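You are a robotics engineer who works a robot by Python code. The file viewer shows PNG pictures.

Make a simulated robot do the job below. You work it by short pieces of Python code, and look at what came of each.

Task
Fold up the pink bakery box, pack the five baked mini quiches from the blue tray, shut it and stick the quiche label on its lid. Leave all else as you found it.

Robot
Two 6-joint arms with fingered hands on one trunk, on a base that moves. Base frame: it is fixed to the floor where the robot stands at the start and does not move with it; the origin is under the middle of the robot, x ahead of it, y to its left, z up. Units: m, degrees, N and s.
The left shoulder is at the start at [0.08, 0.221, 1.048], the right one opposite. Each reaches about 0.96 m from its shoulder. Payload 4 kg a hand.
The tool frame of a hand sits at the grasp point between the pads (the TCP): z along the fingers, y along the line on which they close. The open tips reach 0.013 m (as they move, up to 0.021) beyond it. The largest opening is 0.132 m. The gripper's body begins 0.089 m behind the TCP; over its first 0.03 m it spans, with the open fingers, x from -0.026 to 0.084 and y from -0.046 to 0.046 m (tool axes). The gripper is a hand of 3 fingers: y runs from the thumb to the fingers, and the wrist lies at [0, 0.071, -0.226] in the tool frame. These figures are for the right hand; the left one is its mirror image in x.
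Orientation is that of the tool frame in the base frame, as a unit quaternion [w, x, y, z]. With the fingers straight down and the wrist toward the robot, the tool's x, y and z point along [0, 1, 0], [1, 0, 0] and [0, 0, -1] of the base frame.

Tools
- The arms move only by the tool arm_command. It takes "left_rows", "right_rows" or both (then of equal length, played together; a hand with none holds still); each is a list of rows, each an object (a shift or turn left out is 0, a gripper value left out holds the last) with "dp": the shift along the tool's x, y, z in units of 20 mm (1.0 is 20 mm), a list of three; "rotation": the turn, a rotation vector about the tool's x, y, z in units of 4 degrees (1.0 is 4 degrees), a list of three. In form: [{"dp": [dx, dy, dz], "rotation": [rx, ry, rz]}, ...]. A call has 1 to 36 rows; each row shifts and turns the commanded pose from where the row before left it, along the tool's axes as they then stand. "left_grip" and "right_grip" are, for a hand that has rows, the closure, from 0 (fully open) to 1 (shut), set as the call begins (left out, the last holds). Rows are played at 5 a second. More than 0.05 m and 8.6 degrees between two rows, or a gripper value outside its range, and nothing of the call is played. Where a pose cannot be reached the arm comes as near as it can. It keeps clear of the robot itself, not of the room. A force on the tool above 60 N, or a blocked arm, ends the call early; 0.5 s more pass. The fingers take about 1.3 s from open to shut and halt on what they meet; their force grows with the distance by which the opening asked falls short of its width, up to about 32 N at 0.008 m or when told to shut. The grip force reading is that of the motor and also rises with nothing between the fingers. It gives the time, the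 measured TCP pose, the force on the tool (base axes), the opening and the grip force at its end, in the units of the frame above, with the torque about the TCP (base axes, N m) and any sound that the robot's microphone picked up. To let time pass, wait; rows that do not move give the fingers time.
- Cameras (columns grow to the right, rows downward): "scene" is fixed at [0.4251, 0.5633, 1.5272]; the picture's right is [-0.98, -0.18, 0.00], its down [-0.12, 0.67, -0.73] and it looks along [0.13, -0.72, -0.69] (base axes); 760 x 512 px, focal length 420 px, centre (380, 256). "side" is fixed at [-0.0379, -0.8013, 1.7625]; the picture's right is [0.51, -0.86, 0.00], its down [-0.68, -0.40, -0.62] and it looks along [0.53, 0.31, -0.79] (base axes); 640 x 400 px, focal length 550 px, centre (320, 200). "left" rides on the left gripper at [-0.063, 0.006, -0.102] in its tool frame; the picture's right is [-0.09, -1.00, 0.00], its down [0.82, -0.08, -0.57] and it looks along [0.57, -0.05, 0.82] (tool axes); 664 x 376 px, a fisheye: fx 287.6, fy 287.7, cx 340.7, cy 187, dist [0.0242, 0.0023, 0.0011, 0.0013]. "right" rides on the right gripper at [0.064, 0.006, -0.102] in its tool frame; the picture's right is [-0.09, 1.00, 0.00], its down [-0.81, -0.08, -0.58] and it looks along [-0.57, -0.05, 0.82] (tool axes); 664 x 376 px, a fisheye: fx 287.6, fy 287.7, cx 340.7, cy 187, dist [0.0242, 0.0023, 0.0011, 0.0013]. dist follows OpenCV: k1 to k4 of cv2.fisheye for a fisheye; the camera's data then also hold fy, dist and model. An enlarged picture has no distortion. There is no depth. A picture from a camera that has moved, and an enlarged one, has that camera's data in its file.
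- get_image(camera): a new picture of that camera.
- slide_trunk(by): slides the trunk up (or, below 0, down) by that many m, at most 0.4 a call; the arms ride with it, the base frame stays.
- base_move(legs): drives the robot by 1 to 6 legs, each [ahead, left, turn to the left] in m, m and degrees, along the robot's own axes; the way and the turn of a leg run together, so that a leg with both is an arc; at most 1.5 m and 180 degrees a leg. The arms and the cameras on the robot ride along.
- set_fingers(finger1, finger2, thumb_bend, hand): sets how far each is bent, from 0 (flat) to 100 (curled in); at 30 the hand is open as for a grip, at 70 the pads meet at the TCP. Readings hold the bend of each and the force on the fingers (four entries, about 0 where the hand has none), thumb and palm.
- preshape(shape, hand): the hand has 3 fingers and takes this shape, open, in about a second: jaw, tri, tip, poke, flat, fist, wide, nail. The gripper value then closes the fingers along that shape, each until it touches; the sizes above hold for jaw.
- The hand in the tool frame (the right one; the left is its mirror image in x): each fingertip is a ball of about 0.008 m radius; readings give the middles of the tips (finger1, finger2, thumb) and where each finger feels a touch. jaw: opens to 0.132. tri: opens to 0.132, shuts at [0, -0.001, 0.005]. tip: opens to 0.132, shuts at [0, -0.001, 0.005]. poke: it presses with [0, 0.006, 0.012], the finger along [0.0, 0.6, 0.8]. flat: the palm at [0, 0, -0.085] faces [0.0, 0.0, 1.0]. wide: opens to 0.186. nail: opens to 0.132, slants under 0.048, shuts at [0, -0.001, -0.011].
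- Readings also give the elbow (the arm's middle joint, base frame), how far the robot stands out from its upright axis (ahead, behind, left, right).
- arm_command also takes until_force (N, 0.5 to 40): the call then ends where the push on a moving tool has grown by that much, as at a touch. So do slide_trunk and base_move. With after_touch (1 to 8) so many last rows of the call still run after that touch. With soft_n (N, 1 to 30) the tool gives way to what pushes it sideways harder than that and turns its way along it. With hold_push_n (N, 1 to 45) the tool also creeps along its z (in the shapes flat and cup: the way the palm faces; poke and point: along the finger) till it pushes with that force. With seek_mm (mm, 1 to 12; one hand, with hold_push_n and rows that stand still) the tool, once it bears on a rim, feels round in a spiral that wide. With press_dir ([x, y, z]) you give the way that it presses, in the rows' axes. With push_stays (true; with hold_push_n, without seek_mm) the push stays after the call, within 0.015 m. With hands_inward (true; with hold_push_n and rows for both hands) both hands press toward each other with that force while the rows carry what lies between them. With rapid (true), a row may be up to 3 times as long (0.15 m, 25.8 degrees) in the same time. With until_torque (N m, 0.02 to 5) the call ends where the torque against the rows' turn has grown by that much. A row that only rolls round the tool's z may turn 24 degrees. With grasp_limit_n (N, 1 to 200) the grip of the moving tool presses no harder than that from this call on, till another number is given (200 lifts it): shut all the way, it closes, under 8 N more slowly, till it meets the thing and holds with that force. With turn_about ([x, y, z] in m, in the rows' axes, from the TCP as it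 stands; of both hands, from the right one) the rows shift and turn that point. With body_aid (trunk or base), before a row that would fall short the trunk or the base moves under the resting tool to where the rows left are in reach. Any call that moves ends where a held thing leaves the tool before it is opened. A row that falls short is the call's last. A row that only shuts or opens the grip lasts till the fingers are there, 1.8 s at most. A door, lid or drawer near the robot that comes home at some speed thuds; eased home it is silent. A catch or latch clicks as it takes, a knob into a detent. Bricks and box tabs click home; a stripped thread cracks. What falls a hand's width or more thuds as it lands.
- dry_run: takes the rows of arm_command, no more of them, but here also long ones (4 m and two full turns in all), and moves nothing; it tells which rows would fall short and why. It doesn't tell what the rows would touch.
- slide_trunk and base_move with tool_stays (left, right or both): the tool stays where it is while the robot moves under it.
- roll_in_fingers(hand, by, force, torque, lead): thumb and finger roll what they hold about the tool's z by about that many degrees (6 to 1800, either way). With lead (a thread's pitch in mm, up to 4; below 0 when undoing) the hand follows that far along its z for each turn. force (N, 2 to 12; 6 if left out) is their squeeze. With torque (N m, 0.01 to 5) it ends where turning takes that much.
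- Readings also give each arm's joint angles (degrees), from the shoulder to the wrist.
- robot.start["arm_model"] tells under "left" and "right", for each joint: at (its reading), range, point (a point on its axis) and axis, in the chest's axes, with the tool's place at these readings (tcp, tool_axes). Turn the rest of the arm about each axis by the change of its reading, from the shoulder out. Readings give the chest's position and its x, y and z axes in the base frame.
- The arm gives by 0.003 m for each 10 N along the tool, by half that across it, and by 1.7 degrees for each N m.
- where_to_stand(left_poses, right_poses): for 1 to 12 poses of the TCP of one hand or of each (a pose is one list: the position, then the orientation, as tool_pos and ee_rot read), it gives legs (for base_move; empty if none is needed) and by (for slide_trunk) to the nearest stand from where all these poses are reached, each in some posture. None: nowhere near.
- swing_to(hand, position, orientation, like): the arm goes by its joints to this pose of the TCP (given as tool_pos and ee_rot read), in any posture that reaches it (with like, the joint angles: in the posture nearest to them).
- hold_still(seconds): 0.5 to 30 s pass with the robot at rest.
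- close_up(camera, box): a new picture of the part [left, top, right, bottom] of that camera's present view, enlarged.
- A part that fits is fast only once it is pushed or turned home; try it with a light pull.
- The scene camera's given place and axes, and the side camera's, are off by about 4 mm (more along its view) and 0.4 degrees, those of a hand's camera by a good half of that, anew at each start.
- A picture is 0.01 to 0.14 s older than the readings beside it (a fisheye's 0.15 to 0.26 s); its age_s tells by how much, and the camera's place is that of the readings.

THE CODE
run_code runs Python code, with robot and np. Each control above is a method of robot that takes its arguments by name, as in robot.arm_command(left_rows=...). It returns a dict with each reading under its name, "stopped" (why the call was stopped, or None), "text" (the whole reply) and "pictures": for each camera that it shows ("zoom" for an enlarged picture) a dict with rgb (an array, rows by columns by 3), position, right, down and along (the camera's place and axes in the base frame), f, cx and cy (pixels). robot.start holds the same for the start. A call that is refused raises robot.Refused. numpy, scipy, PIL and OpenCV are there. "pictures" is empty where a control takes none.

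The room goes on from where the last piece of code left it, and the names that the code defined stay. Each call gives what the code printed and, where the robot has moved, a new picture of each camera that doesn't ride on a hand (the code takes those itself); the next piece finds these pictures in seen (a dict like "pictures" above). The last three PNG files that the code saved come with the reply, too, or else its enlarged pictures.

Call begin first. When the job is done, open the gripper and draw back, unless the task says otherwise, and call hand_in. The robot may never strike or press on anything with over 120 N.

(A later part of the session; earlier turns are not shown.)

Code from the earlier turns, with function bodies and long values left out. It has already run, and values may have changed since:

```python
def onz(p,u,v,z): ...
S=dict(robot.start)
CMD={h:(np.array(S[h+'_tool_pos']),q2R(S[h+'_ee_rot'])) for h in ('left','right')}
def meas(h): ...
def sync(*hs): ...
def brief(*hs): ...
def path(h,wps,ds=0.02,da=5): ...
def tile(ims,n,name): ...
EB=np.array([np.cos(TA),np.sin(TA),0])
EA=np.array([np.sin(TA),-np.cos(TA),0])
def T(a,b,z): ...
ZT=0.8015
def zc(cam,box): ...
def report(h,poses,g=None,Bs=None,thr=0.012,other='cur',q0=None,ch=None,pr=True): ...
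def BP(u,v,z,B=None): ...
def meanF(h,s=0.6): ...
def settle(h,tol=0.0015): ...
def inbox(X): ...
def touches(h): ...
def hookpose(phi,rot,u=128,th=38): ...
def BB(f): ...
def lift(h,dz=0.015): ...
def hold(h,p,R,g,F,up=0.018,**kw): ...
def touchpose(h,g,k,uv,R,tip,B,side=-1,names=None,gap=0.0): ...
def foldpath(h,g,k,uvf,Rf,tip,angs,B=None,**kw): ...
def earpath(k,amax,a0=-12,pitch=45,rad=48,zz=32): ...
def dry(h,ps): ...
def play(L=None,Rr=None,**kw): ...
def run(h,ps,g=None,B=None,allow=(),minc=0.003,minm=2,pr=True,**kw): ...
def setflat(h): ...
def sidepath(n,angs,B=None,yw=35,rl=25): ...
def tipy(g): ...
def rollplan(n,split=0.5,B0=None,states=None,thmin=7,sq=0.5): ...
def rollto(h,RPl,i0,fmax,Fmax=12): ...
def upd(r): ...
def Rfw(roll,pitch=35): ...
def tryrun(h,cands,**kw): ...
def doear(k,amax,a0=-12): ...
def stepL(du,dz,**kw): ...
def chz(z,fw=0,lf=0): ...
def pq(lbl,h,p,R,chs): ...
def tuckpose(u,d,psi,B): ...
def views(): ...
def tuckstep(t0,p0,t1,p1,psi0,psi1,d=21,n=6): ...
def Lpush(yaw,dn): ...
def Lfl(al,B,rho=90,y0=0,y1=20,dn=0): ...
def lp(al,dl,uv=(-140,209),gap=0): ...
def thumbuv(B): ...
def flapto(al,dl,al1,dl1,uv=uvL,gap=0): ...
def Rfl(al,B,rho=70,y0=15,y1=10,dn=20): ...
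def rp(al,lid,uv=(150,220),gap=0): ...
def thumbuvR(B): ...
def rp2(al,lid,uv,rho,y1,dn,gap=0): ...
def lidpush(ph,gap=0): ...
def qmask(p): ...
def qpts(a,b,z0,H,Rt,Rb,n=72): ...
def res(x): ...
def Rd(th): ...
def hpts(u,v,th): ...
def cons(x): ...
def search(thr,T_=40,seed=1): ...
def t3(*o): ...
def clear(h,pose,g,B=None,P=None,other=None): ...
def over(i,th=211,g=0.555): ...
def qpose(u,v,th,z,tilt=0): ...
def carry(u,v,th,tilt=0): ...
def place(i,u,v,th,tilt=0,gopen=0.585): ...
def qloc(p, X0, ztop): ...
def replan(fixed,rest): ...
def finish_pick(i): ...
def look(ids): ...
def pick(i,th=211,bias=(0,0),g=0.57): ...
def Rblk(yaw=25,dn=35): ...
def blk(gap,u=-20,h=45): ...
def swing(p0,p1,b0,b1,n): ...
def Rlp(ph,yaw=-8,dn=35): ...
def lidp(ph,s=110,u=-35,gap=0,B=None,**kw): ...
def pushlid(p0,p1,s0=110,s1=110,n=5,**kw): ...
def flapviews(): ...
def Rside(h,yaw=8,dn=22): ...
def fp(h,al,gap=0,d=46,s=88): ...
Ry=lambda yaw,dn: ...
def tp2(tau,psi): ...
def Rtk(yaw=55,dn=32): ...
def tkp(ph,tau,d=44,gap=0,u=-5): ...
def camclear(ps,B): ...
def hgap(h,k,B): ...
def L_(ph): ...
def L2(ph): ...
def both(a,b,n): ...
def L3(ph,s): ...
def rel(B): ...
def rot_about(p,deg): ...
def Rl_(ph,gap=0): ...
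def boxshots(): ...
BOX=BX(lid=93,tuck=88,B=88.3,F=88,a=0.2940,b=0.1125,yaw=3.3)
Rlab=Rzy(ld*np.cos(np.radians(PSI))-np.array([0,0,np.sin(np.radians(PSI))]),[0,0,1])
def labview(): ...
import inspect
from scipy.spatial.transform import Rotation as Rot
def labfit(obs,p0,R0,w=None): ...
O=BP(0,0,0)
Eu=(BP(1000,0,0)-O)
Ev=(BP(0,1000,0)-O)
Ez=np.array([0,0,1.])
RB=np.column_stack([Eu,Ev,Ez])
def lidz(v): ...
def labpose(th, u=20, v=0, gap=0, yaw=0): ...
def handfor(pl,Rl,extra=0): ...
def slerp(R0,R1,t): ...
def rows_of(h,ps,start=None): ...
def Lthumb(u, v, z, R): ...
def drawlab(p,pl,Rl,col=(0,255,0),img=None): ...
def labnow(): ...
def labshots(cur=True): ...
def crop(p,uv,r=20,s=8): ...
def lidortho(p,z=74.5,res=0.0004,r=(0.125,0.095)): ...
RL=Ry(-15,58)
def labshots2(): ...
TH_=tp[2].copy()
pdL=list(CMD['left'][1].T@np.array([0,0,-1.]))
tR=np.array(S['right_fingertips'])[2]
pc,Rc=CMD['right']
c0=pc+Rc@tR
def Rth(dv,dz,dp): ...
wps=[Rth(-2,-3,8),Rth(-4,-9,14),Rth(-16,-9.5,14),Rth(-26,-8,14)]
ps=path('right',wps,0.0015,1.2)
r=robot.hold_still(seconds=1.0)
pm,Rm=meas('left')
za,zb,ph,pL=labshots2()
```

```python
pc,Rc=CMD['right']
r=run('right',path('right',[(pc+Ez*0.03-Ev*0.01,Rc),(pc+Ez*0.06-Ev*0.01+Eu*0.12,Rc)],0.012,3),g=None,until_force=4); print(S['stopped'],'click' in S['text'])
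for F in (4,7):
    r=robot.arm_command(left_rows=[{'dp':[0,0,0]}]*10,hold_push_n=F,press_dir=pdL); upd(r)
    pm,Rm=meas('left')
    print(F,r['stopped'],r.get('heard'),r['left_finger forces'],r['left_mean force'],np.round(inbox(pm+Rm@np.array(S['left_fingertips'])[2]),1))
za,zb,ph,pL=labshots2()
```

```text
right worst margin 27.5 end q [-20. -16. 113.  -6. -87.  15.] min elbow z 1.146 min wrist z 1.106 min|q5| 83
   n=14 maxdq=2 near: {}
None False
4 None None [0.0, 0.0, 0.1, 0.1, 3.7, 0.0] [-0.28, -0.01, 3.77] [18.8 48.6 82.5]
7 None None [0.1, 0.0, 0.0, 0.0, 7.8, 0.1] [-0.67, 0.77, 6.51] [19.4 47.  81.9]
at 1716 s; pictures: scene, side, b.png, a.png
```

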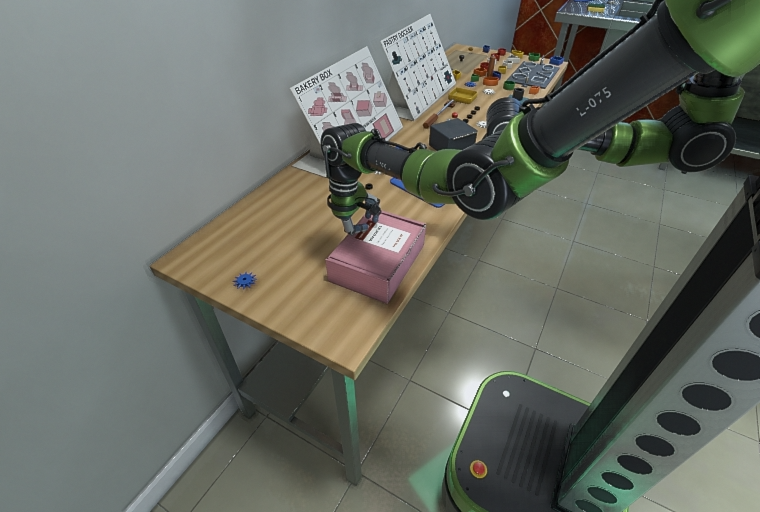

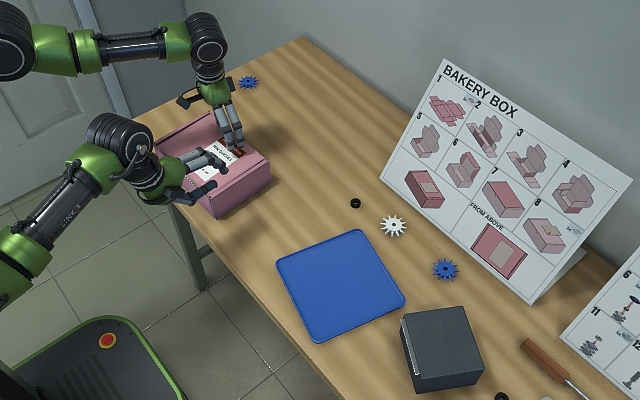

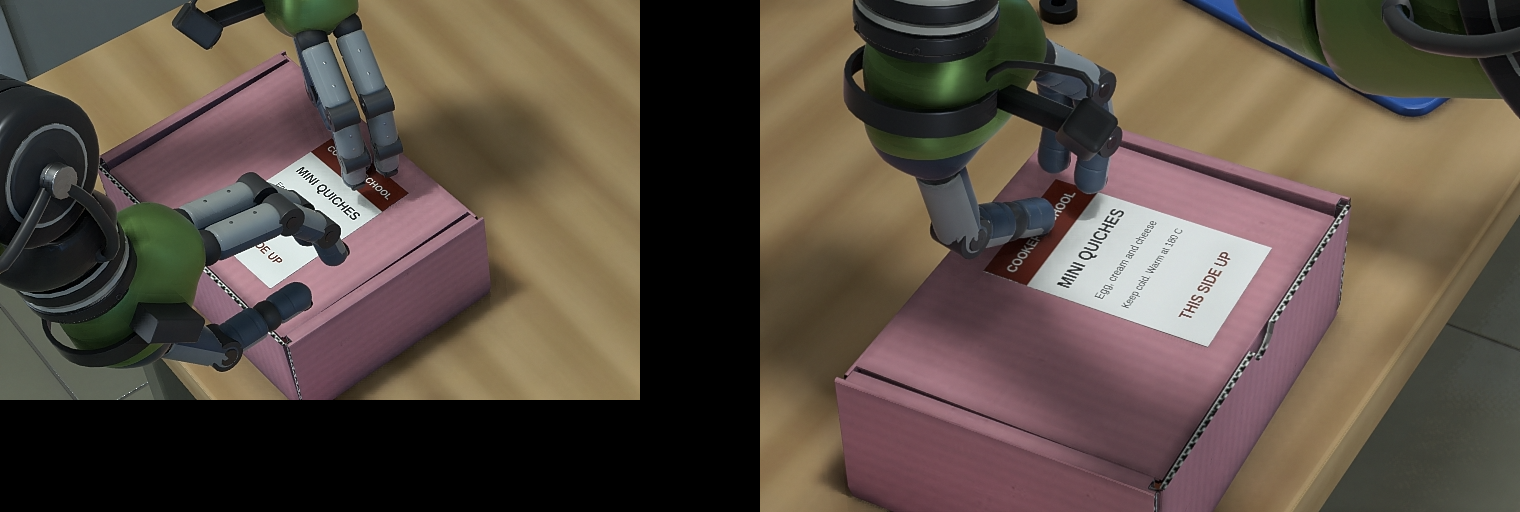

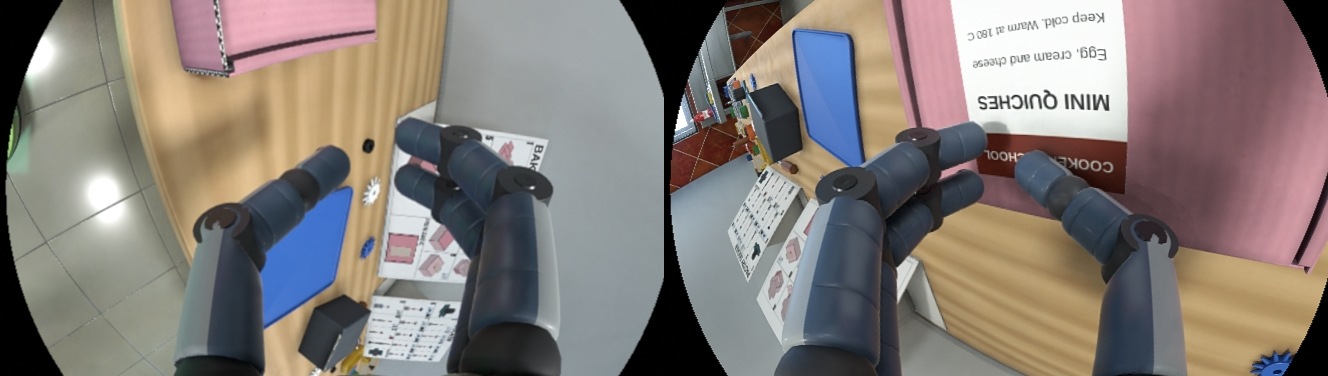

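```python
pc,Rc=CMD['right']
r=run('right',path('right',[(T(0.62,0.08,ZT+0.19),slerp(Rc,Rlab,0.5))],0.02,3),g=None); print(S['stopped'])
def liftL(dz=0.008):
    pm,Rm=meas('left'); CMD['left']=(pm.copy(),CMD['left'][1]) if False else CMD['left']
    r=robot.arm_command(left_rows=[{'dp':list(CMD['left'][1].T@np.array([0,0,dz/3])/0.02)}]*3); upd(r); 
    r=robot.hold_still(seconds=0.5); upd(r); sync('left')
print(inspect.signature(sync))
liftL(0.010); brief('left'); print(np.round(inbox(CMD['left'][0]+CMD['left'][1]@TH_),1))
def pressL(u,v,Fs=(4,7),n=8):
    pre=Lthumb(u,v,80,RL); P=Lthumb(u,v,66,RL)
    run('left',path('left',[pre],0.012,3),g=None,allow=('lid','tuck'),pr=False,until_force=3)
    settle('left',0.001)
    r=play(L=path('left',[P],0.001,3),until_force=2)
    out=['click' in S['text']]
    for F in Fs:
        r=robot.arm_command(left_rows=[{'dp':[0,0,0]}]*n,hold_push_n=F,press_dir=pdL); upd(r)
        pm,Rm=meas('left')
        print((u,v),F,r['stopped'],'HEARD',r.get('heard'),out,r['left_finger forces'][4],r['left_mean force'],np.round(inbox(pm+Rm@np.array(S['left_fingertips'])[2]),1))
    liftL(0.010)
pressL(20,2,(4,7,10))
za,zb,ph,pL=labshots2()
```

```text
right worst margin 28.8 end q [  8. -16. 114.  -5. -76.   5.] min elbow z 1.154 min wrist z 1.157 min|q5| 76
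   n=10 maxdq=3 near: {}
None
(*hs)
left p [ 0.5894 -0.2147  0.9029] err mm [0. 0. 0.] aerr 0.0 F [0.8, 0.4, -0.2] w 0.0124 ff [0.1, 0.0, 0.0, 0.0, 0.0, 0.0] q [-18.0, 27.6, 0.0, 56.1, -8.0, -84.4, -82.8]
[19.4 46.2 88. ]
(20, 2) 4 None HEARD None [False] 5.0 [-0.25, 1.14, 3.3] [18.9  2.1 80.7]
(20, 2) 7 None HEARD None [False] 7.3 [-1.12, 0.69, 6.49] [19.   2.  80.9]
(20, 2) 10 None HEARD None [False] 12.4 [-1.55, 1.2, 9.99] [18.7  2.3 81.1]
at 1733 s; pictures: scene, side, b.png, a.png
```

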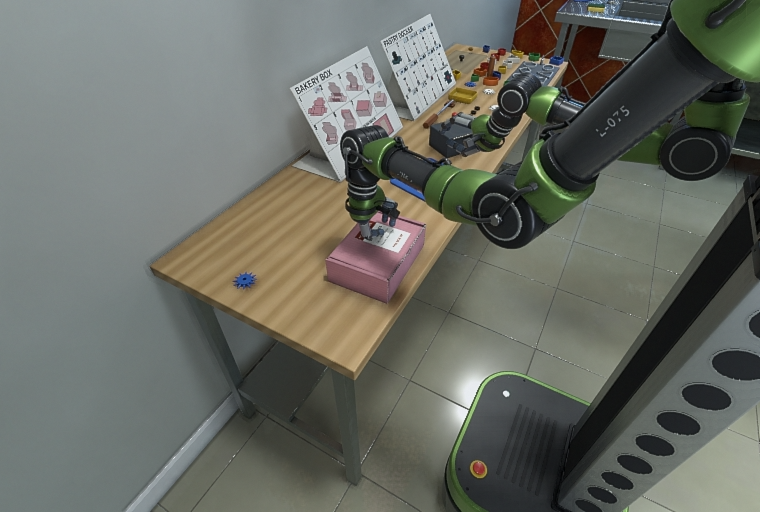

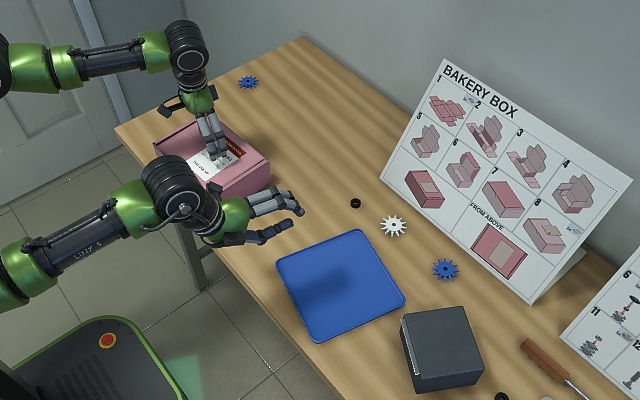

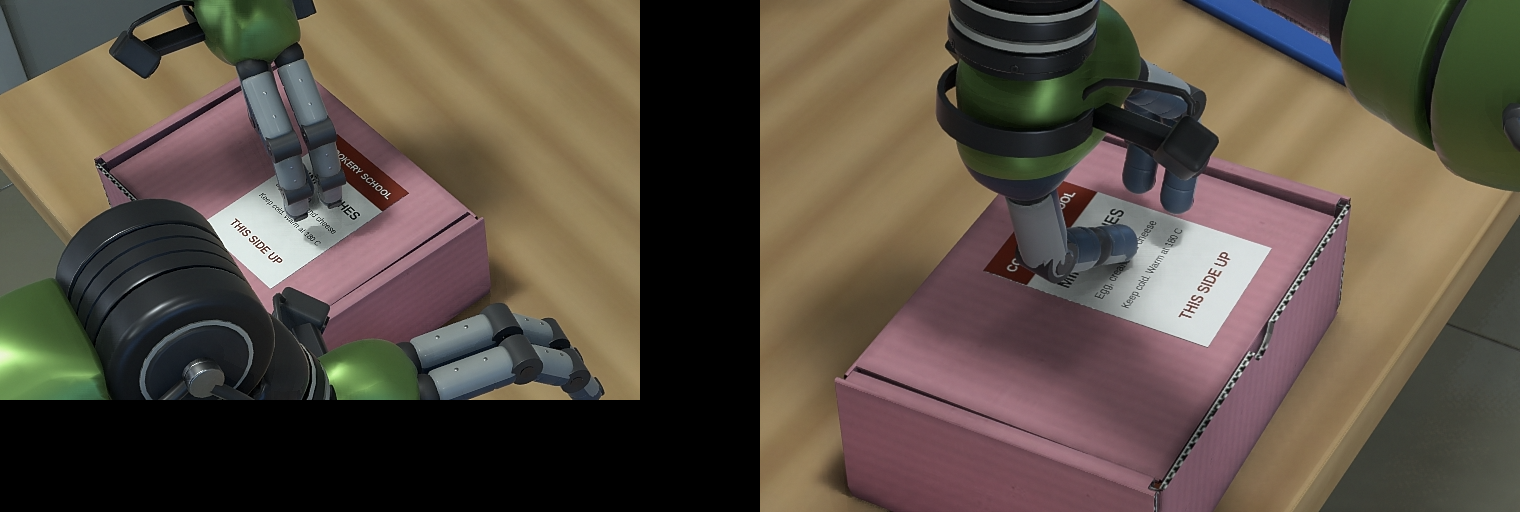

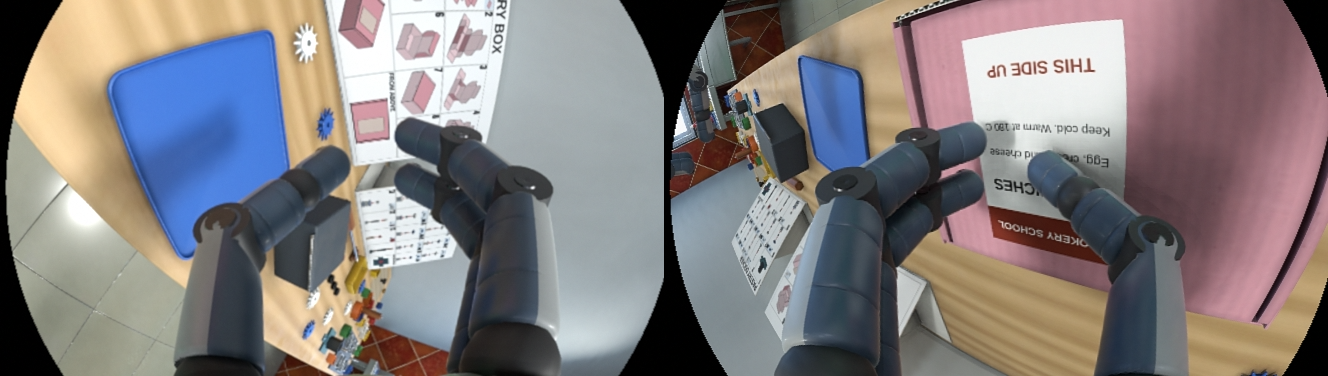

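```python
for (u,v) in [(21,-22),(21,-45),(50,-45),(50,0),(50,48),(21,26),(-7,48),(-7,0),(-7,-45)]:
    pressL(u,v,(7,),n=10)
pc,Rc=CMD['left']
run('left',path('left',[(pc+Ez*0.03,Rc),(pc+Ez*0.06-Eu*0.09+Ev*0.04,Rc)],0.015,3),g=None)
za,zb,ph,pL=labshots2()
tile([lidortho(za,73),lidortho(zb,73)],2,'c.png')
```

```text
NEW KEY stopped in row 12 (left hand) the force on the tool changed by as much as was asked; the commanded pose now lies on the row's line, as far along as the tool got
(21, -22) 7 None HEARD None [False] 8.2 [-0.66, 1.85, 6.38] [ 21.1 -21.7  80.6]
NEW KEY stopped in row 13 (left hand) the force on the tool changed by as much as was asked; the commanded pose now lies on the row's line, as far along as the tool got
(21, -45) 7 None HEARD None [False] 8.6 [-0.56, 1.96, 6.36] [ 20.1 -48.   77.9]
(50, -45) 7 None HEARD None [False] 7.6 [-0.4, 0.76, 6.24] [ 51.9 -45.1  79.8]
(50, 0) 7 None HEARD None [False] 8.7 [-0.83, 1.97, 6.58] [50.5 -0.8 79.7]
(50, 48) 7 None HEARD None [False] 9.3 [-0.95, 1.05, 6.26] [52.9 48.9 82.1]
(21, 26) 7 None HEARD None [False] 8.2 [-0.75, 1.4, 6.66] [19.8 26.  80.9]
(-7, 48) 7 None HEARD None [False] 8.0 [-0.56, 1.16, 5.59] [-6.7 47.8 80.7]
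(-7, 0) 7 None HEARD None [False] 9.2 [-0.43, 2.03, 6.54] [-6.2 -0.5 80.1]
(-7, -45) 7 None HEARD None [False] 8.1 [0.43, 1.6, 6.04] [ -8.  -46.   79.7]
left worst margin 15.4 end q [  -7.   13.   87.   -8. -100.  -96.] min elbow z 1.162 min wrist z 1.144 min|q5| 95
   n=9 maxdq=3 near: {}
at 1820 s; pictures: scene, side, b.png, a.png, c.png
```

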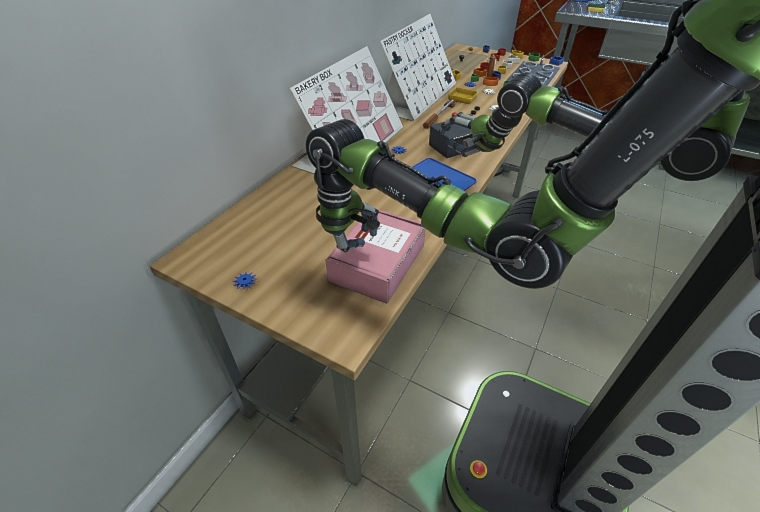

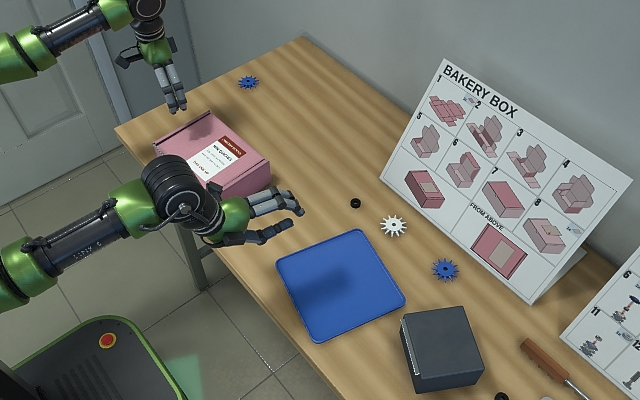

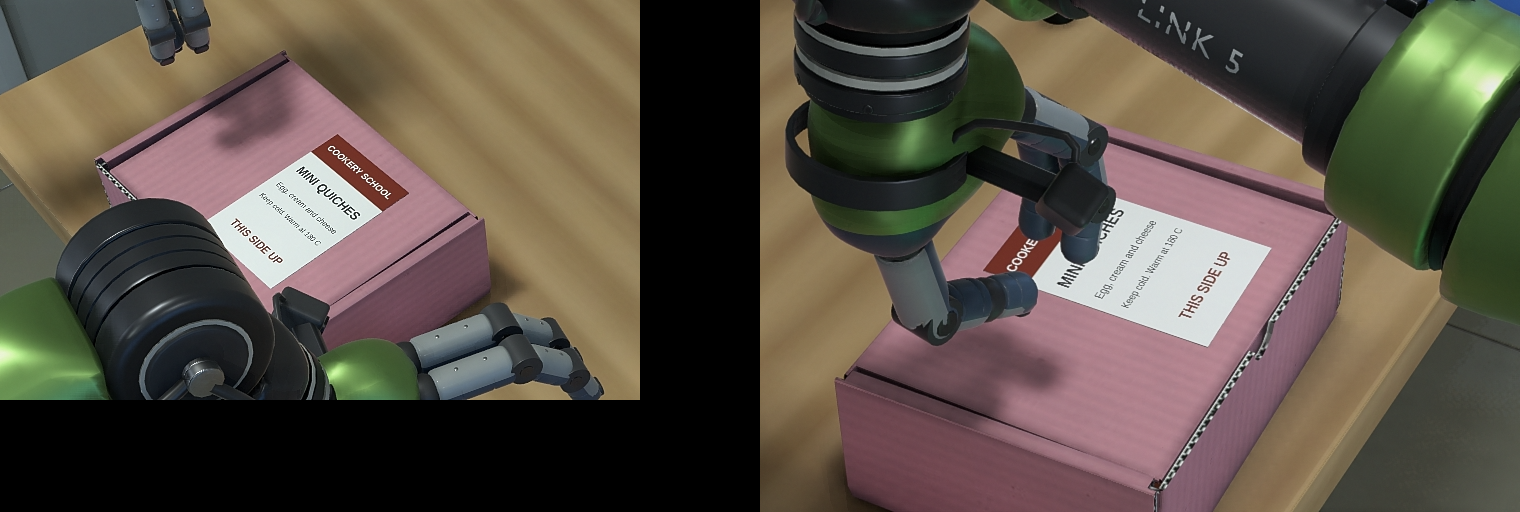

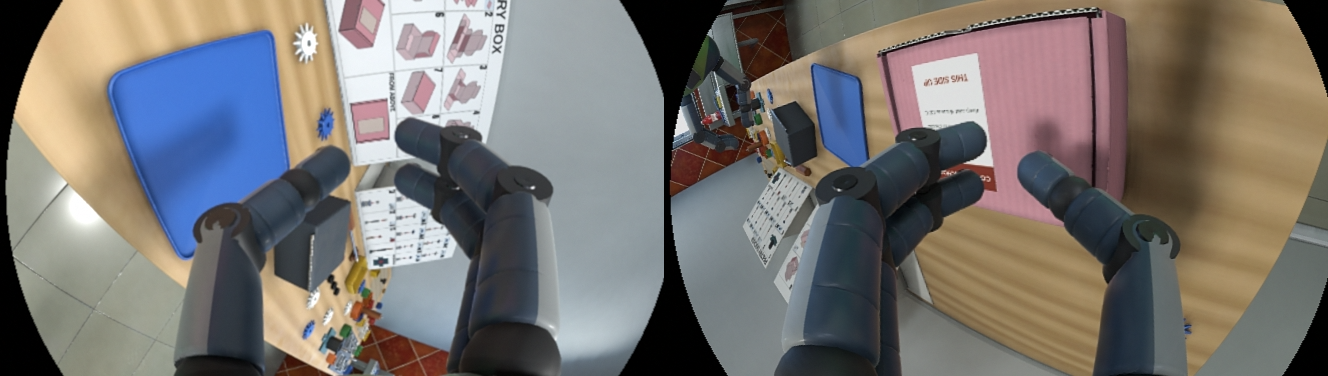

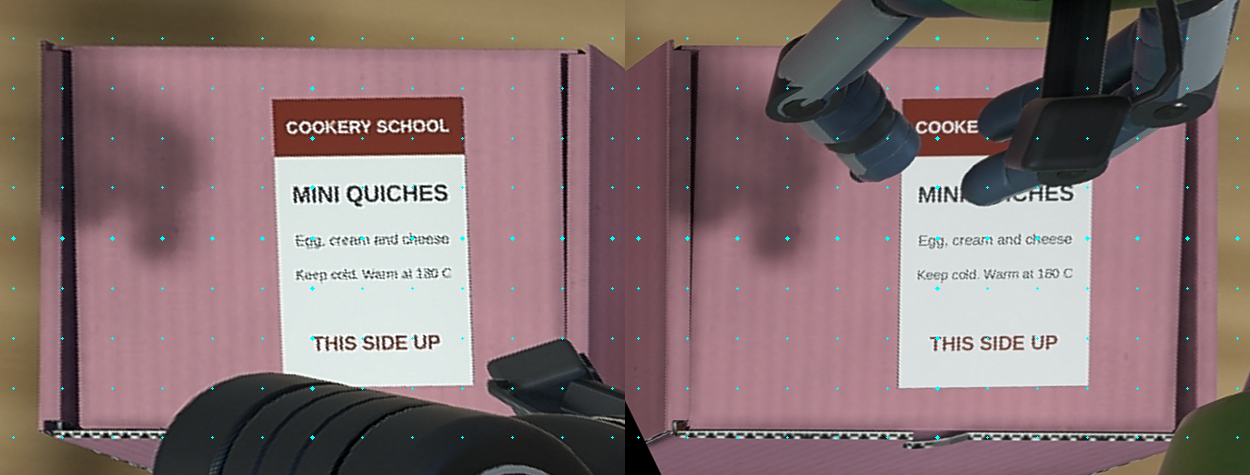

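```python
pc,Rc=CMD['right']
r=run('right',path('right',[(T(0.80,0.05,ZT+0.20),slerp(Rc,Rlab,0.7))],0.02,3),g=None,pr=False); print(S['stopped'])
zs0=zc('side',[150,95,290,215])
pre=Lthumb(21,0,80,RL); P=Lthumb(21,0,66,RL)
run('left',path('left',[(pre[0]+Ez*0.02,RL),pre],0.012,3),g=None,allow=('lid','tuck'),pr=False,until_force=3)
settle('left',0.001)
r=play(L=path('left',[P],0.001,3),until_force=2)
r=robot.arm_command(left_rows=[{'dp':[0,0,0]}]*5,hold_push_n=3,press_dir=pdL); upd(r)
def thL():
    pm,Rm=meas('left'); return np.round(inbox(pm+Rm@np.array(S['left_fingertips'])[2]),1)
print(thL(),np.round(RB.T@np.array(r['left_mean force']),2))
dl=list(RL.T@(Ev*0.001)/0.02)
for i in range(2):
    r=robot.arm_command(left_rows=[{'dp':dl}]*4+[{'dp':[0,0,0]}]*3,hold_push_n=3,press_dir=pdL); upd(r)
    print(r['stopped'],r.get('heard'),thL(),np.round(RB.T@np.array(r['left_mean force']),2))
liftL(0.012)
pc,Rc=CMD['left']
run('left',path('left',[(pc+Ez*0.03,Rc),(pc+Ez*0.06-Eu*0.12,Rc)],0.015,3),g=None,pr=False)
za,zb,ph,pL=labshots2()
tile([lidortho(zs0,73),lidortho(za,73)],2,'c.png')
```

```text
None
NEW KEY stopped in row 11 (left hand) the force on the tool changed by as much as was asked; the commanded pose now lies on the row's line, as far along as the tool got
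[21.9 -0.8 81.5] [ 0.   -0.23  2.8 ]
None None [23.3  1.4 79.8] [ 0.19 -1.33  3.89]
None None [21.9  5.5 80.4] [-0.16 -1.64  3.55]
at 1842 s; pictures: scene, side, b.png, a.png, c.png
```

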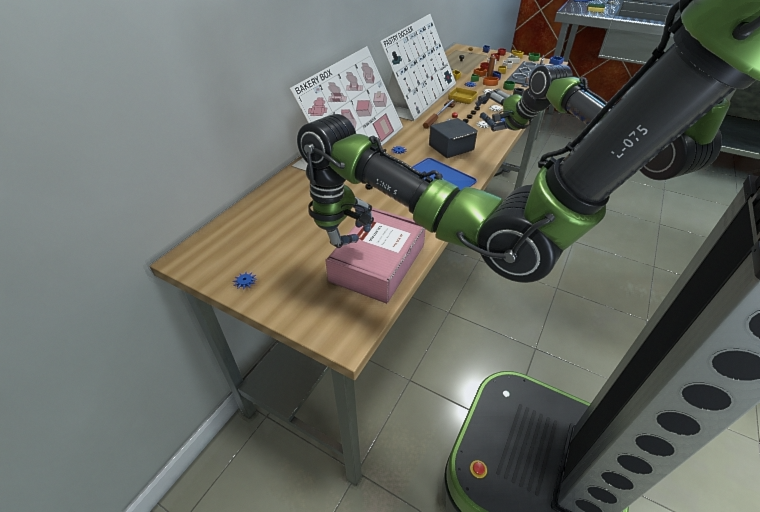

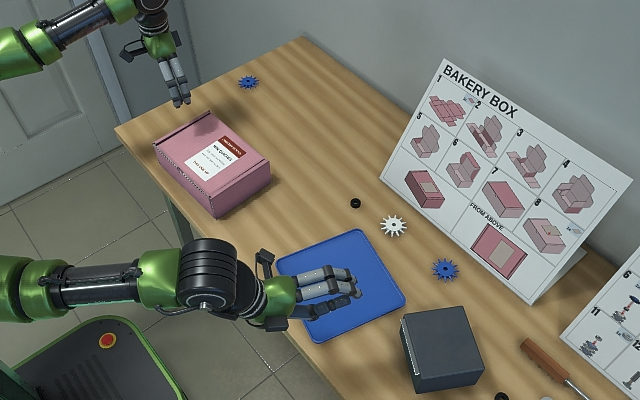

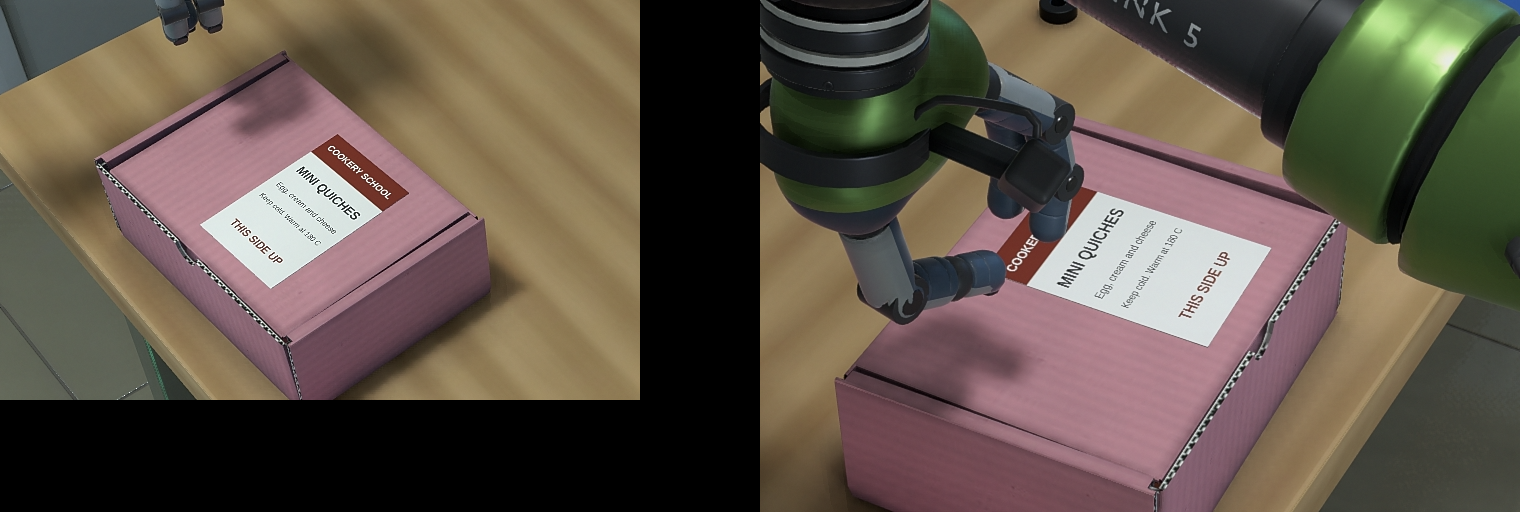

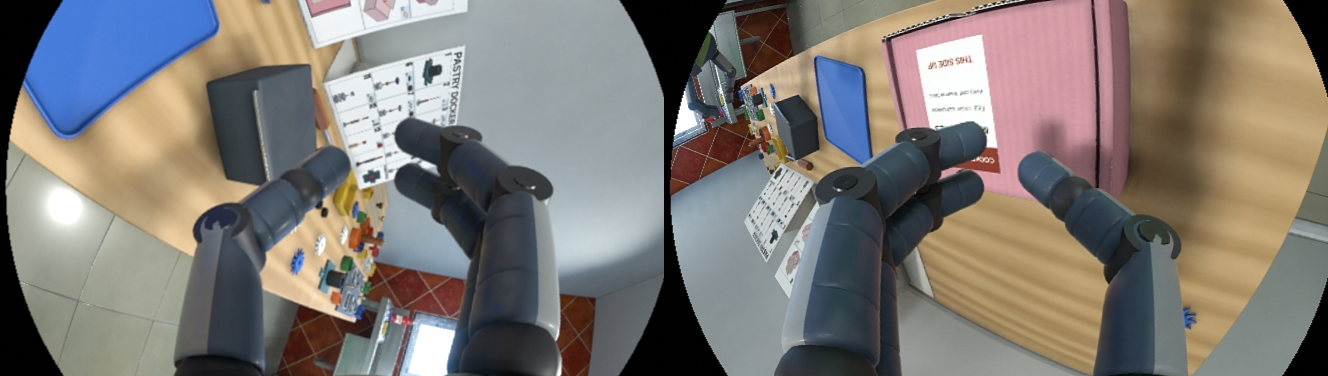

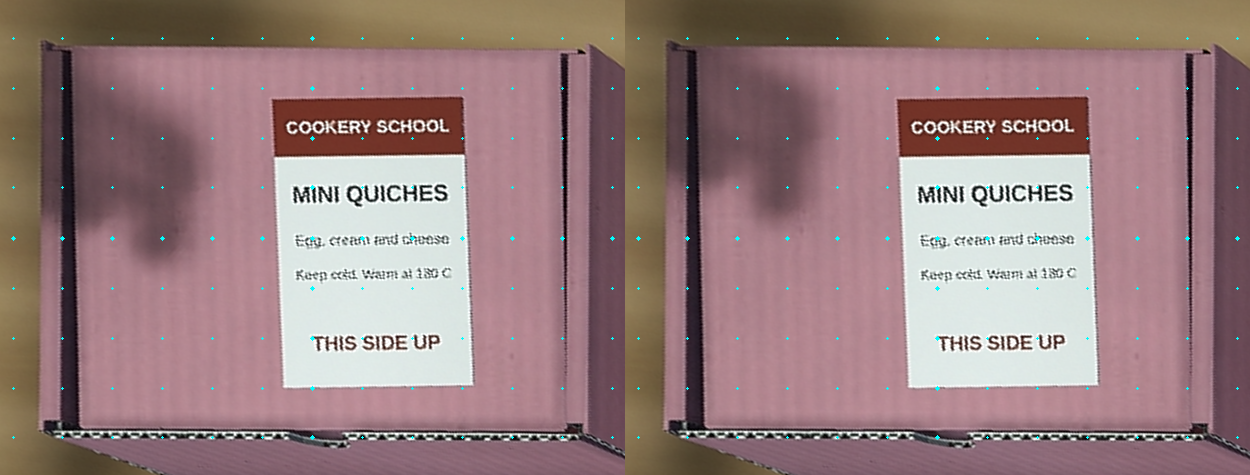

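```python
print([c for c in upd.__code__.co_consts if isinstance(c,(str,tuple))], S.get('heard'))
pre=Lthumb(-32,0,80,RL); P=Lthumb(-32,0,66,RL)
run('left',path('left',[(pre[0]+Ez*0.02,RL),pre],0.012,3),g=None,allow=('lid','tuck'),pr=False,until_force=3)
settle('left',0.001)
r=play(L=path('left',[P],0.001,3),until_force=2)
r=robot.arm_command(left_rows=[{'dp':[0,0,0]}]*5,hold_push_n=3,press_dir=pdL); upd(r)
print(thL(),np.round(RB.T@np.array(r['left_mean force']),2))
dl=list(RL.T@(Eu*0.001)/0.02)
for i in range(7):
    r=robot.arm_command(left_rows=[{'dp':dl}]*4,hold_push_n=3,press_dir=pdL); upd(r)
    print(r['stopped'],r.get('heard'),thL(),np.round(RB.T@np.array(r['left_wrist_force']),2),r['left_finger forces'][4])
liftL(0.012)
pc,Rc=CMD['left']
run('left',path('left',[(pc+Ez*0.03,Rc),(pc+Ez*0.06-Eu*0.10,Rc)],0.015,3),g=None,pr=False)
za=zc('side',[150,95,290,215])
tile([lidortho(zs0,73),lidortho(za,73)],2,'c.png')
```

```text
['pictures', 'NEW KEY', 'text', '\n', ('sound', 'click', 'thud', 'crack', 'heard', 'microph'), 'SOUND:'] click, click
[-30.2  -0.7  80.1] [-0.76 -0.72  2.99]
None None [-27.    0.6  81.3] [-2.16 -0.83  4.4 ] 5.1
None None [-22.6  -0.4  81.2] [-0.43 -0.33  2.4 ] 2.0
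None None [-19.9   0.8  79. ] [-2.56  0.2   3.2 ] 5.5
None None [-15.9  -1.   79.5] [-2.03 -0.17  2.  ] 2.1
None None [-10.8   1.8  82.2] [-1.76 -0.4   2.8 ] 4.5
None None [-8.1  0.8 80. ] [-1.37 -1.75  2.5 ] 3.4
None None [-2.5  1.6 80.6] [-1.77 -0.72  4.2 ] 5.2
at 1864 s; pictures: scene, side, c.png
```

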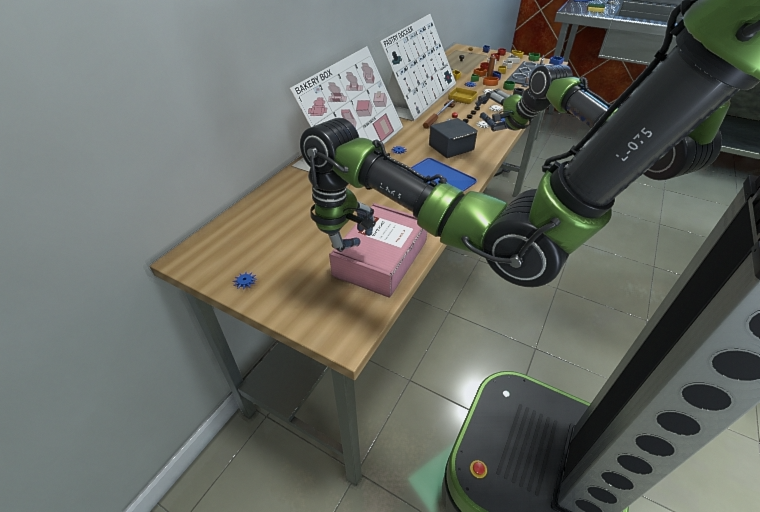

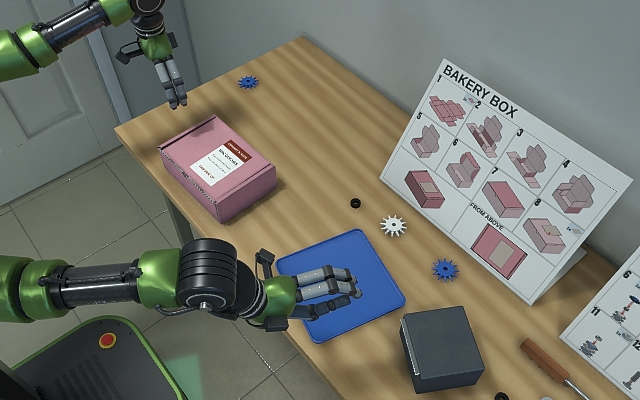

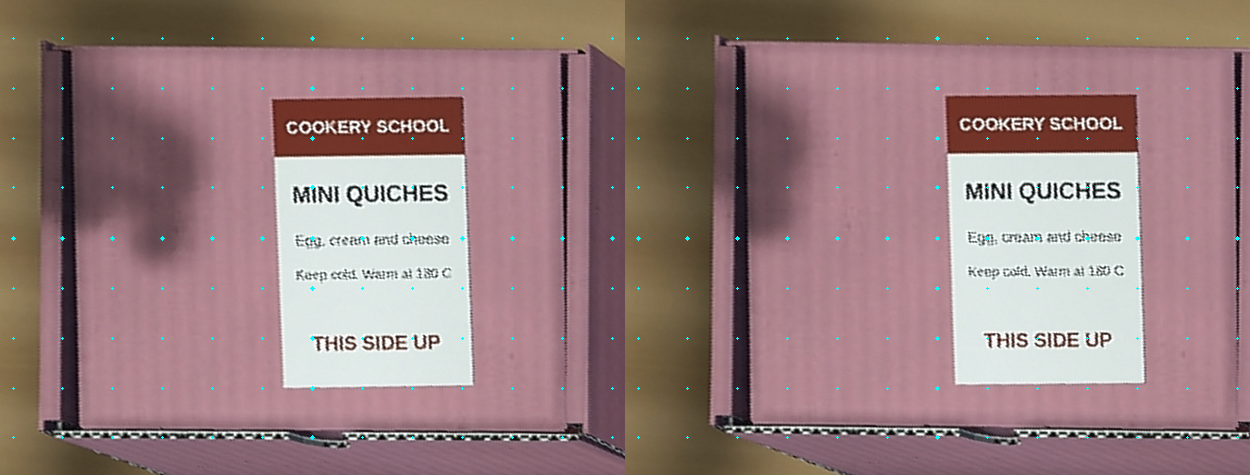

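```python
pre=Lthumb(41,2,80,RL); P=Lthumb(41,2,66,RL)
run('left',path('left',[(pre[0]+Ez*0.02,RL),pre],0.012,3),g=None,allow=('lid','tuck'),pr=False,until_force=3)
settle('left',0.001)
r=play(L=path('left',[P],0.001,3),until_force=2)
r=robot.arm_command(left_rows=[{'dp':[0,0,0]}]*5,hold_push_n=3,press_dir=pdL); upd(r)
print(thL(),np.round(RB.T@np.array(r['left_mean force']),2))
dl=list(RL.T@(-Eu*0.001)/0.02)
ims=[]
for i in range(4):
    r=robot.arm_command(left_rows=[{'dp':dl}]*4,hold_push_n=3,press_dir=pdL); upd(r)
    print(r['stopped'],r.get('heard'),thL(),np.round(RB.T@np.array(r['left_wrist_force']),2),r['left_finger forces'][4])
r=robot.hold_still(seconds=0.5); upd(r)
zq=zc('side',[150,95,290,215])
tile([lidortho(za,73,r=(0.14,0.095)),lidortho(zq,73,r=(0.14,0.095))],2,'c.png')
```

```text
[40.5  2.1 81. ] [-0.81 -0.66  2.59]
None None [39.9  4.2 80.6] [ 1.54 -0.29  3.9 ] 3.7
None None [34.9  3.4 82.2] [ 1.88 -0.4   4.  ] 3.8
None None [29.2  3.8 82.2] [2.03 0.17 4.1 ] 3.6
None None [26.6  1.4 79.1] [1.52 0.13 3.8 ] 3.4
at 1881 s; pictures: scene, side, c.png
```

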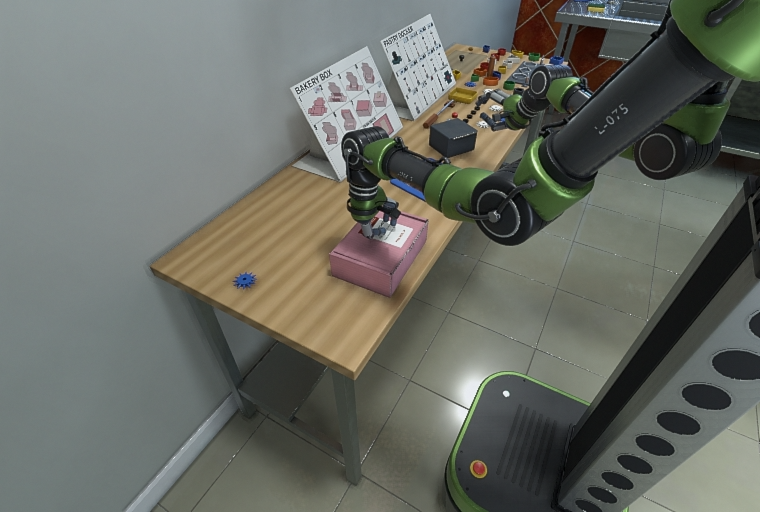

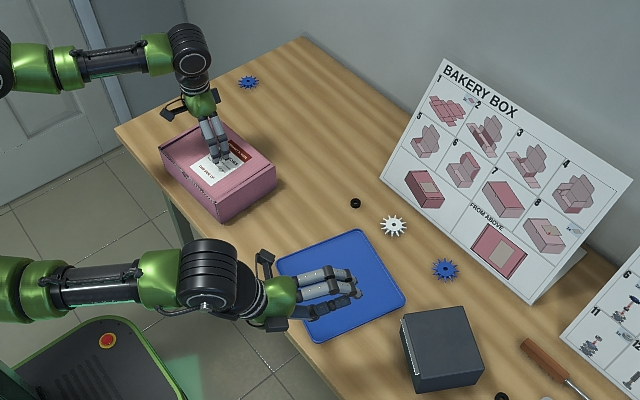

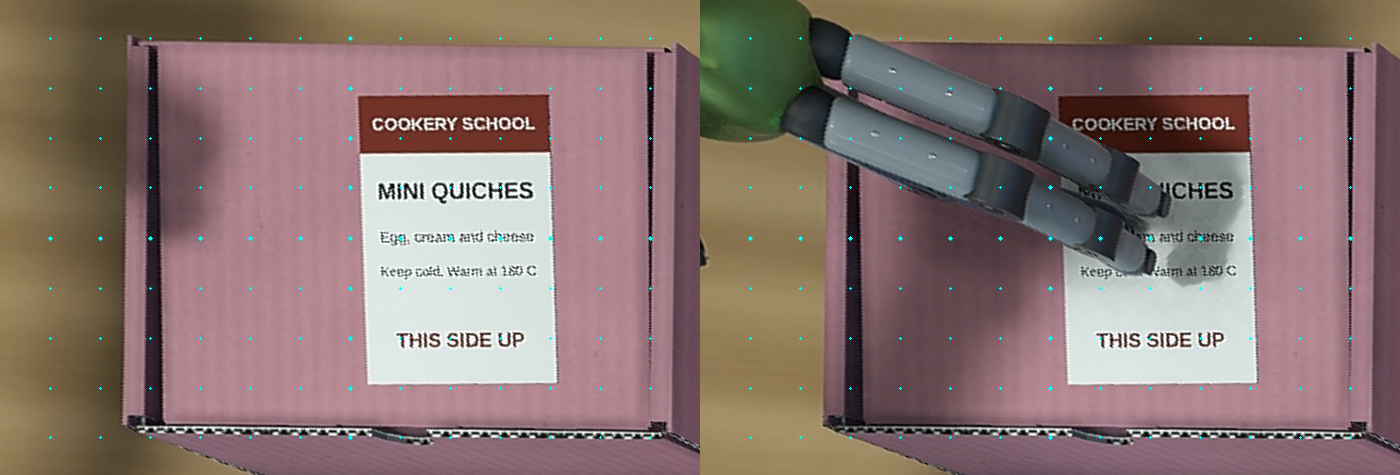

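```python
liftL(0.012)
pc,Rc=CMD['left']
run('left',path('left',[(pc+Ez*0.02,Rc),(pc+Ez*0.03-Eu*0.05,Rc)],0.015,3),g=None,pr=False)
sh=Eu*0.0194+Ev*0.001
BOX['a']+=sh@EA; BOX['b']+=sh@EB; O=BP(0,0,0); print(BOX['a'],BOX['b'])
for yaw in (20,35,50):
  for dn in (35,50):
    R=Rtk(yaw,dn)
    tf=np.array([0,0.0205,0.005])
    P=(BP(108+9,0,48)-R@tf,R)
    pre=(P[0]+Eu*0.025,R)
    ps=path('right',[(T(0.62,0.09,ZT+0.19),slerp(CMD['right'][1],R,0.5)),(pre[0]+Ez*0.08+Eu*0.02,R),pre],0.02,5)
    print(yaw,dn,np.round(RB.T@R[:,2],2),end=' '); report('right',ps+[P],0.8,thr=0.03)
```

```text
0.31331026721535254 0.11461508393962963
20 35 [-0.77  0.28 -0.57] right worst margin 28.8 end q [  6.  12.  61.  16. -70. -85.] min elbow z 1.146 min wrist z 1.024 min|q5| 69
   n=26 maxdq=4 near: {'base': '26 th_tip @25', 'eBR': '6 f2_2 @25', 'eFR': '-2 f1_2 @25', 'SR': '-7 f1_1 @25', 'TR': '-3 f1_1 @25', 'IR': '0 f1_1 @25', 'lid': '5 f1_1 @25', 'dR': '5 f1_1 @25', 'table': '7 th_tip @24'}
20 50 [-0.6   0.22 -0.77] right worst margin 22.0 end q [  0.  11.  67.   0. -79. -73.] min elbow z 1.146 min wrist z 1.060 min|q5| 69
   n=28 maxdq=4 near: {'eBR': '1 f2_1 @27', 'eFR': '-6 f1_2 @27', 'SR': '-10 f1_2 @27', 'TR': '-9 f1_1 @27', 'IR': '-4 f1_1 @27', 'lid': '1 f1_1 @27', 'dR': '1 f1_1 @27', 'table': '15 th_tip @26'}
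35 35 [-0.67  0.47 -0.57] right worst margin 31.6 end q [  5.   5.  70.  14. -68. -68.] min elbow z 1.146 min wrist z 1.024 min|q5| 68
   n=25 maxdq=4 near: {'base': '23 th_tip @24', 'eBR': '6 f1_2 @24', 'eFR': '-5 f1_2 @24', 'SR': '-9 f1_1 @24', 'TR': '-5 f1_1 @24', 'IR': '-2 f1_1 @24', 'lid': '2 f1_1 @24', 'dR': '3 f1_1 @24', 'table': '7 th_tip @23'}
35 50 [-0.53  0.37 -0.77] right worst margin 21.0 end q [ -2.   7.  73.   0. -80. -57.] min elbow z 1.146 min wrist z 1.060 min|q5| 69
   n=25 maxdq=4 near: {'eBR': '3 f1_2 @24', 'eFR': '-7 f1_2 @24', 'SR': '-10 f1_1 @24', 'TR': '-10 f1_1 @24', 'IR': '-6 f1_1 @24', 'lid': '-1 f1_1 @24', 'dR': '-2 f1_1 @24', 'table': '15 th_tip @23'}
50 35 [-0.53  0.63 -0.57] right worst margin 35.1 end q [  1.  -1.  76.  12. -65. -48.] min elbow z 1.146 min wrist z 1.024 min|q5| 65
   n=24 maxdq=4 near: {'base': '19 th_tip @23', 'eBR': '3 f1_2 @23', 'eFR': '-7 f1_2 @23', 'SR': '-9 f1_1 @23', 'TR': '-8 f1_1 @23', 'IR': '-4 f1_1 @23', 'lid': '0 f1_1 @23', 'dR': '0 f1_1 @23', 'table': '7 th_tip @22'}
50 50 [-0.41  0.49 -0.77] right worst margin 20.3 end q [ -4.   3.  77.   0. -81. -39.] min elbow z 1.146 min wrist z 1.060 min|q5| 69
   n=24 maxdq=4 near: {'base': '28 th_tip @23', 'eBR': '0 f1_2 @23', 'eFR': '-9 f1_2 @23', 'SR': '-9 f1_tip @23', 'TR': '-10 f1_1 @23', 'IR': '-8 f1_1 @23', 'lid': '-2 f1_1 @23', 'dR': '-3 f1_1 @23', 'table': '15 th_tip @22'}
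at 1884 s; pictures: scene, side
```

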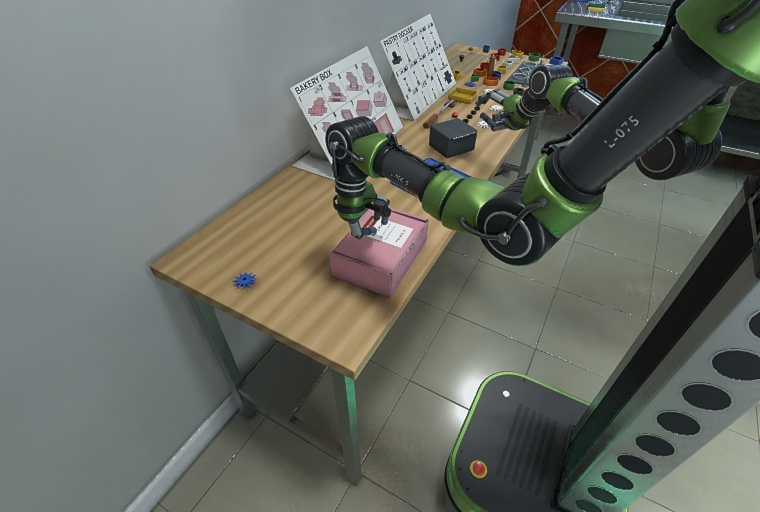

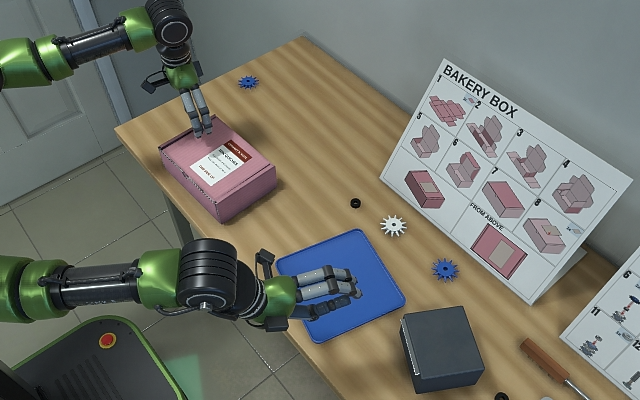

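```python
for yaw in (10,20):
  for dn in (15,22):
    R=Rtk(yaw,dn)
    tf=np.array([0,0.014,0.005])
    P=(BP(108+12,0,62)-R@tf,R)
    pre=(P[0]+Eu*0.025,R)
    ps=path('right',[(T(0.64,0.09,ZT+0.19),slerp(CMD['right'][1],R,0.5)),(pre[0]+Ez*0.08+Eu*0.02,R),pre],0.02,5)
    print(yaw,dn,np.round(RB.T@R[:,2],2),end=' '); report('right',ps+[P],0.9,thr=0.02)
```

```text
10 15 [-0.95  0.17 -0.26] right worst margin 21.9 end q [  13.   26.   30.   39.  -66. -116.] min elbow z 1.146 min wrist z 0.979 min|q5| 65
   n=28 maxdq=12 near: {'eBR': '8 f2_tip @27', 'eFR': '4 f1_tip @27', 'SR': '0 f1_tip @27', 'TR': '2 f1_2 @27', 'IR': '7 f1_tip @27', 'lid': '13 f1_2 @27', 'dR': '12 f1_tip @27', 'table': '7 th_0 @26'}
10 22 [-0.91  0.16 -0.37] right worst margin 27.6 end q [  11.   20.   44.   30.  -70. -106.] min elbow z 1.146 min wrist z 1.004 min|q5| 68
   n=28 maxdq=6 near: {'eBR': '8 f2_tip @27', 'eFR': '4 f1_tip @27', 'SR': '0 f1_tip @27', 'TR': '1 f1_2 @27', 'IR': '7 f1_tip @27', 'lid': '12 f1_2 @27', 'dR': '12 f1_tip @27', 'table': '14 th_0 @26'}
20 15 [-0.91  0.33 -0.26] right worst margin 32.7 end q [  13.   16.   46.   39.  -66. -104.] min elbow z 1.146 min wrist z 0.979 min|q5| 66
   n=26 maxdq=6 near: {'eBR': '10 f2_tip @25', 'eFR': '2 f1_tip @25', 'SR': '-2 f1_tip @25', 'TR': '0 f1_2 @25', 'IR': '5 f1_tip @25', 'lid': '11 f1_2 @25', 'dR': '10 f1_tip @25', 'table': '7 th_0 @24'}
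20 22 [-0.87  0.32 -0.37] right worst margin 30.6 end q [ 11.  13.  55.  30. -68. -96.] min elbow z 1.146 min wrist z 1.004 min|q5| 68
   n=26 maxdq=5 near: {'eBR': '10 f2_tip @25', 'eFR': '2 f1_tip @25', 'SR': '-2 f1_tip @25', 'TR': '-1 f1_2 @25', 'IR': '5 f1_tip @25', 'lid': '10 f1_2 @25', 'dR': '10 f1_tip @25', 'table': '14 th_0 @24'}
at 1884 s; pictures: none, as the robot has not moved
```

```python
R=Rtk(15,22); tf=np.array([0,0.014,0.005])
P=(BP(108+12,-8,62)-R@tf,R); pre=(P[0]+Eu*0.02,R)
ps=path('right',[(T(0.64,0.09,ZT+0.19),slerp(CMD['right'][1],R,0.5)),(pre[0]+Ez*0.08+Eu*0.02,R),pre],0.02,5)
r=run('right',ps,g=0.9); print(S['stopped']); settle('right',0.001)
r=play(Rr=path('right',[(P[0]+Eu*0.006,R)],0.004,3),until_force=1.5); print(S['stopped'])
for i in range(5):
    r=play(Rr=path('right',[(CMD['right'][0]-Eu*0.002,R)],0.001,3),until_force=1.5)
    F,ff=meanF('right',0.5); print(np.round(RB.T@F,1),ff,S['stopped'])
    if max(ff[:2])>0.3: break
zq0=zc('side',[150,95,290,215]); zb=zc('scene',[320,185,450,285]); tile([zq0['rgb'],zb['rgb']],2,'b.png')
```

```text
right worst margin 28.8 end q [  14.   16.   51.   30.  -71. -104.] min elbow z 1.146 min wrist z 1.004 min|q5| 68
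   n=27 maxdq=5 near: {}
None
None
[ 0.2 -0.1  0.4] [0.0, 0.0, 0.0, 0.0, 0.0, 0.0] None
[-0.5 -0.6  1.3] [0.0, 0.1, 0.0, 0.0, 0.1, 0.0] None
[0.1 0.1 0.4] [0.9, 0.0, 0.0, 0.0, 0.0, 0.0] None
at 1895 s; pictures: scene, side, b.png
```

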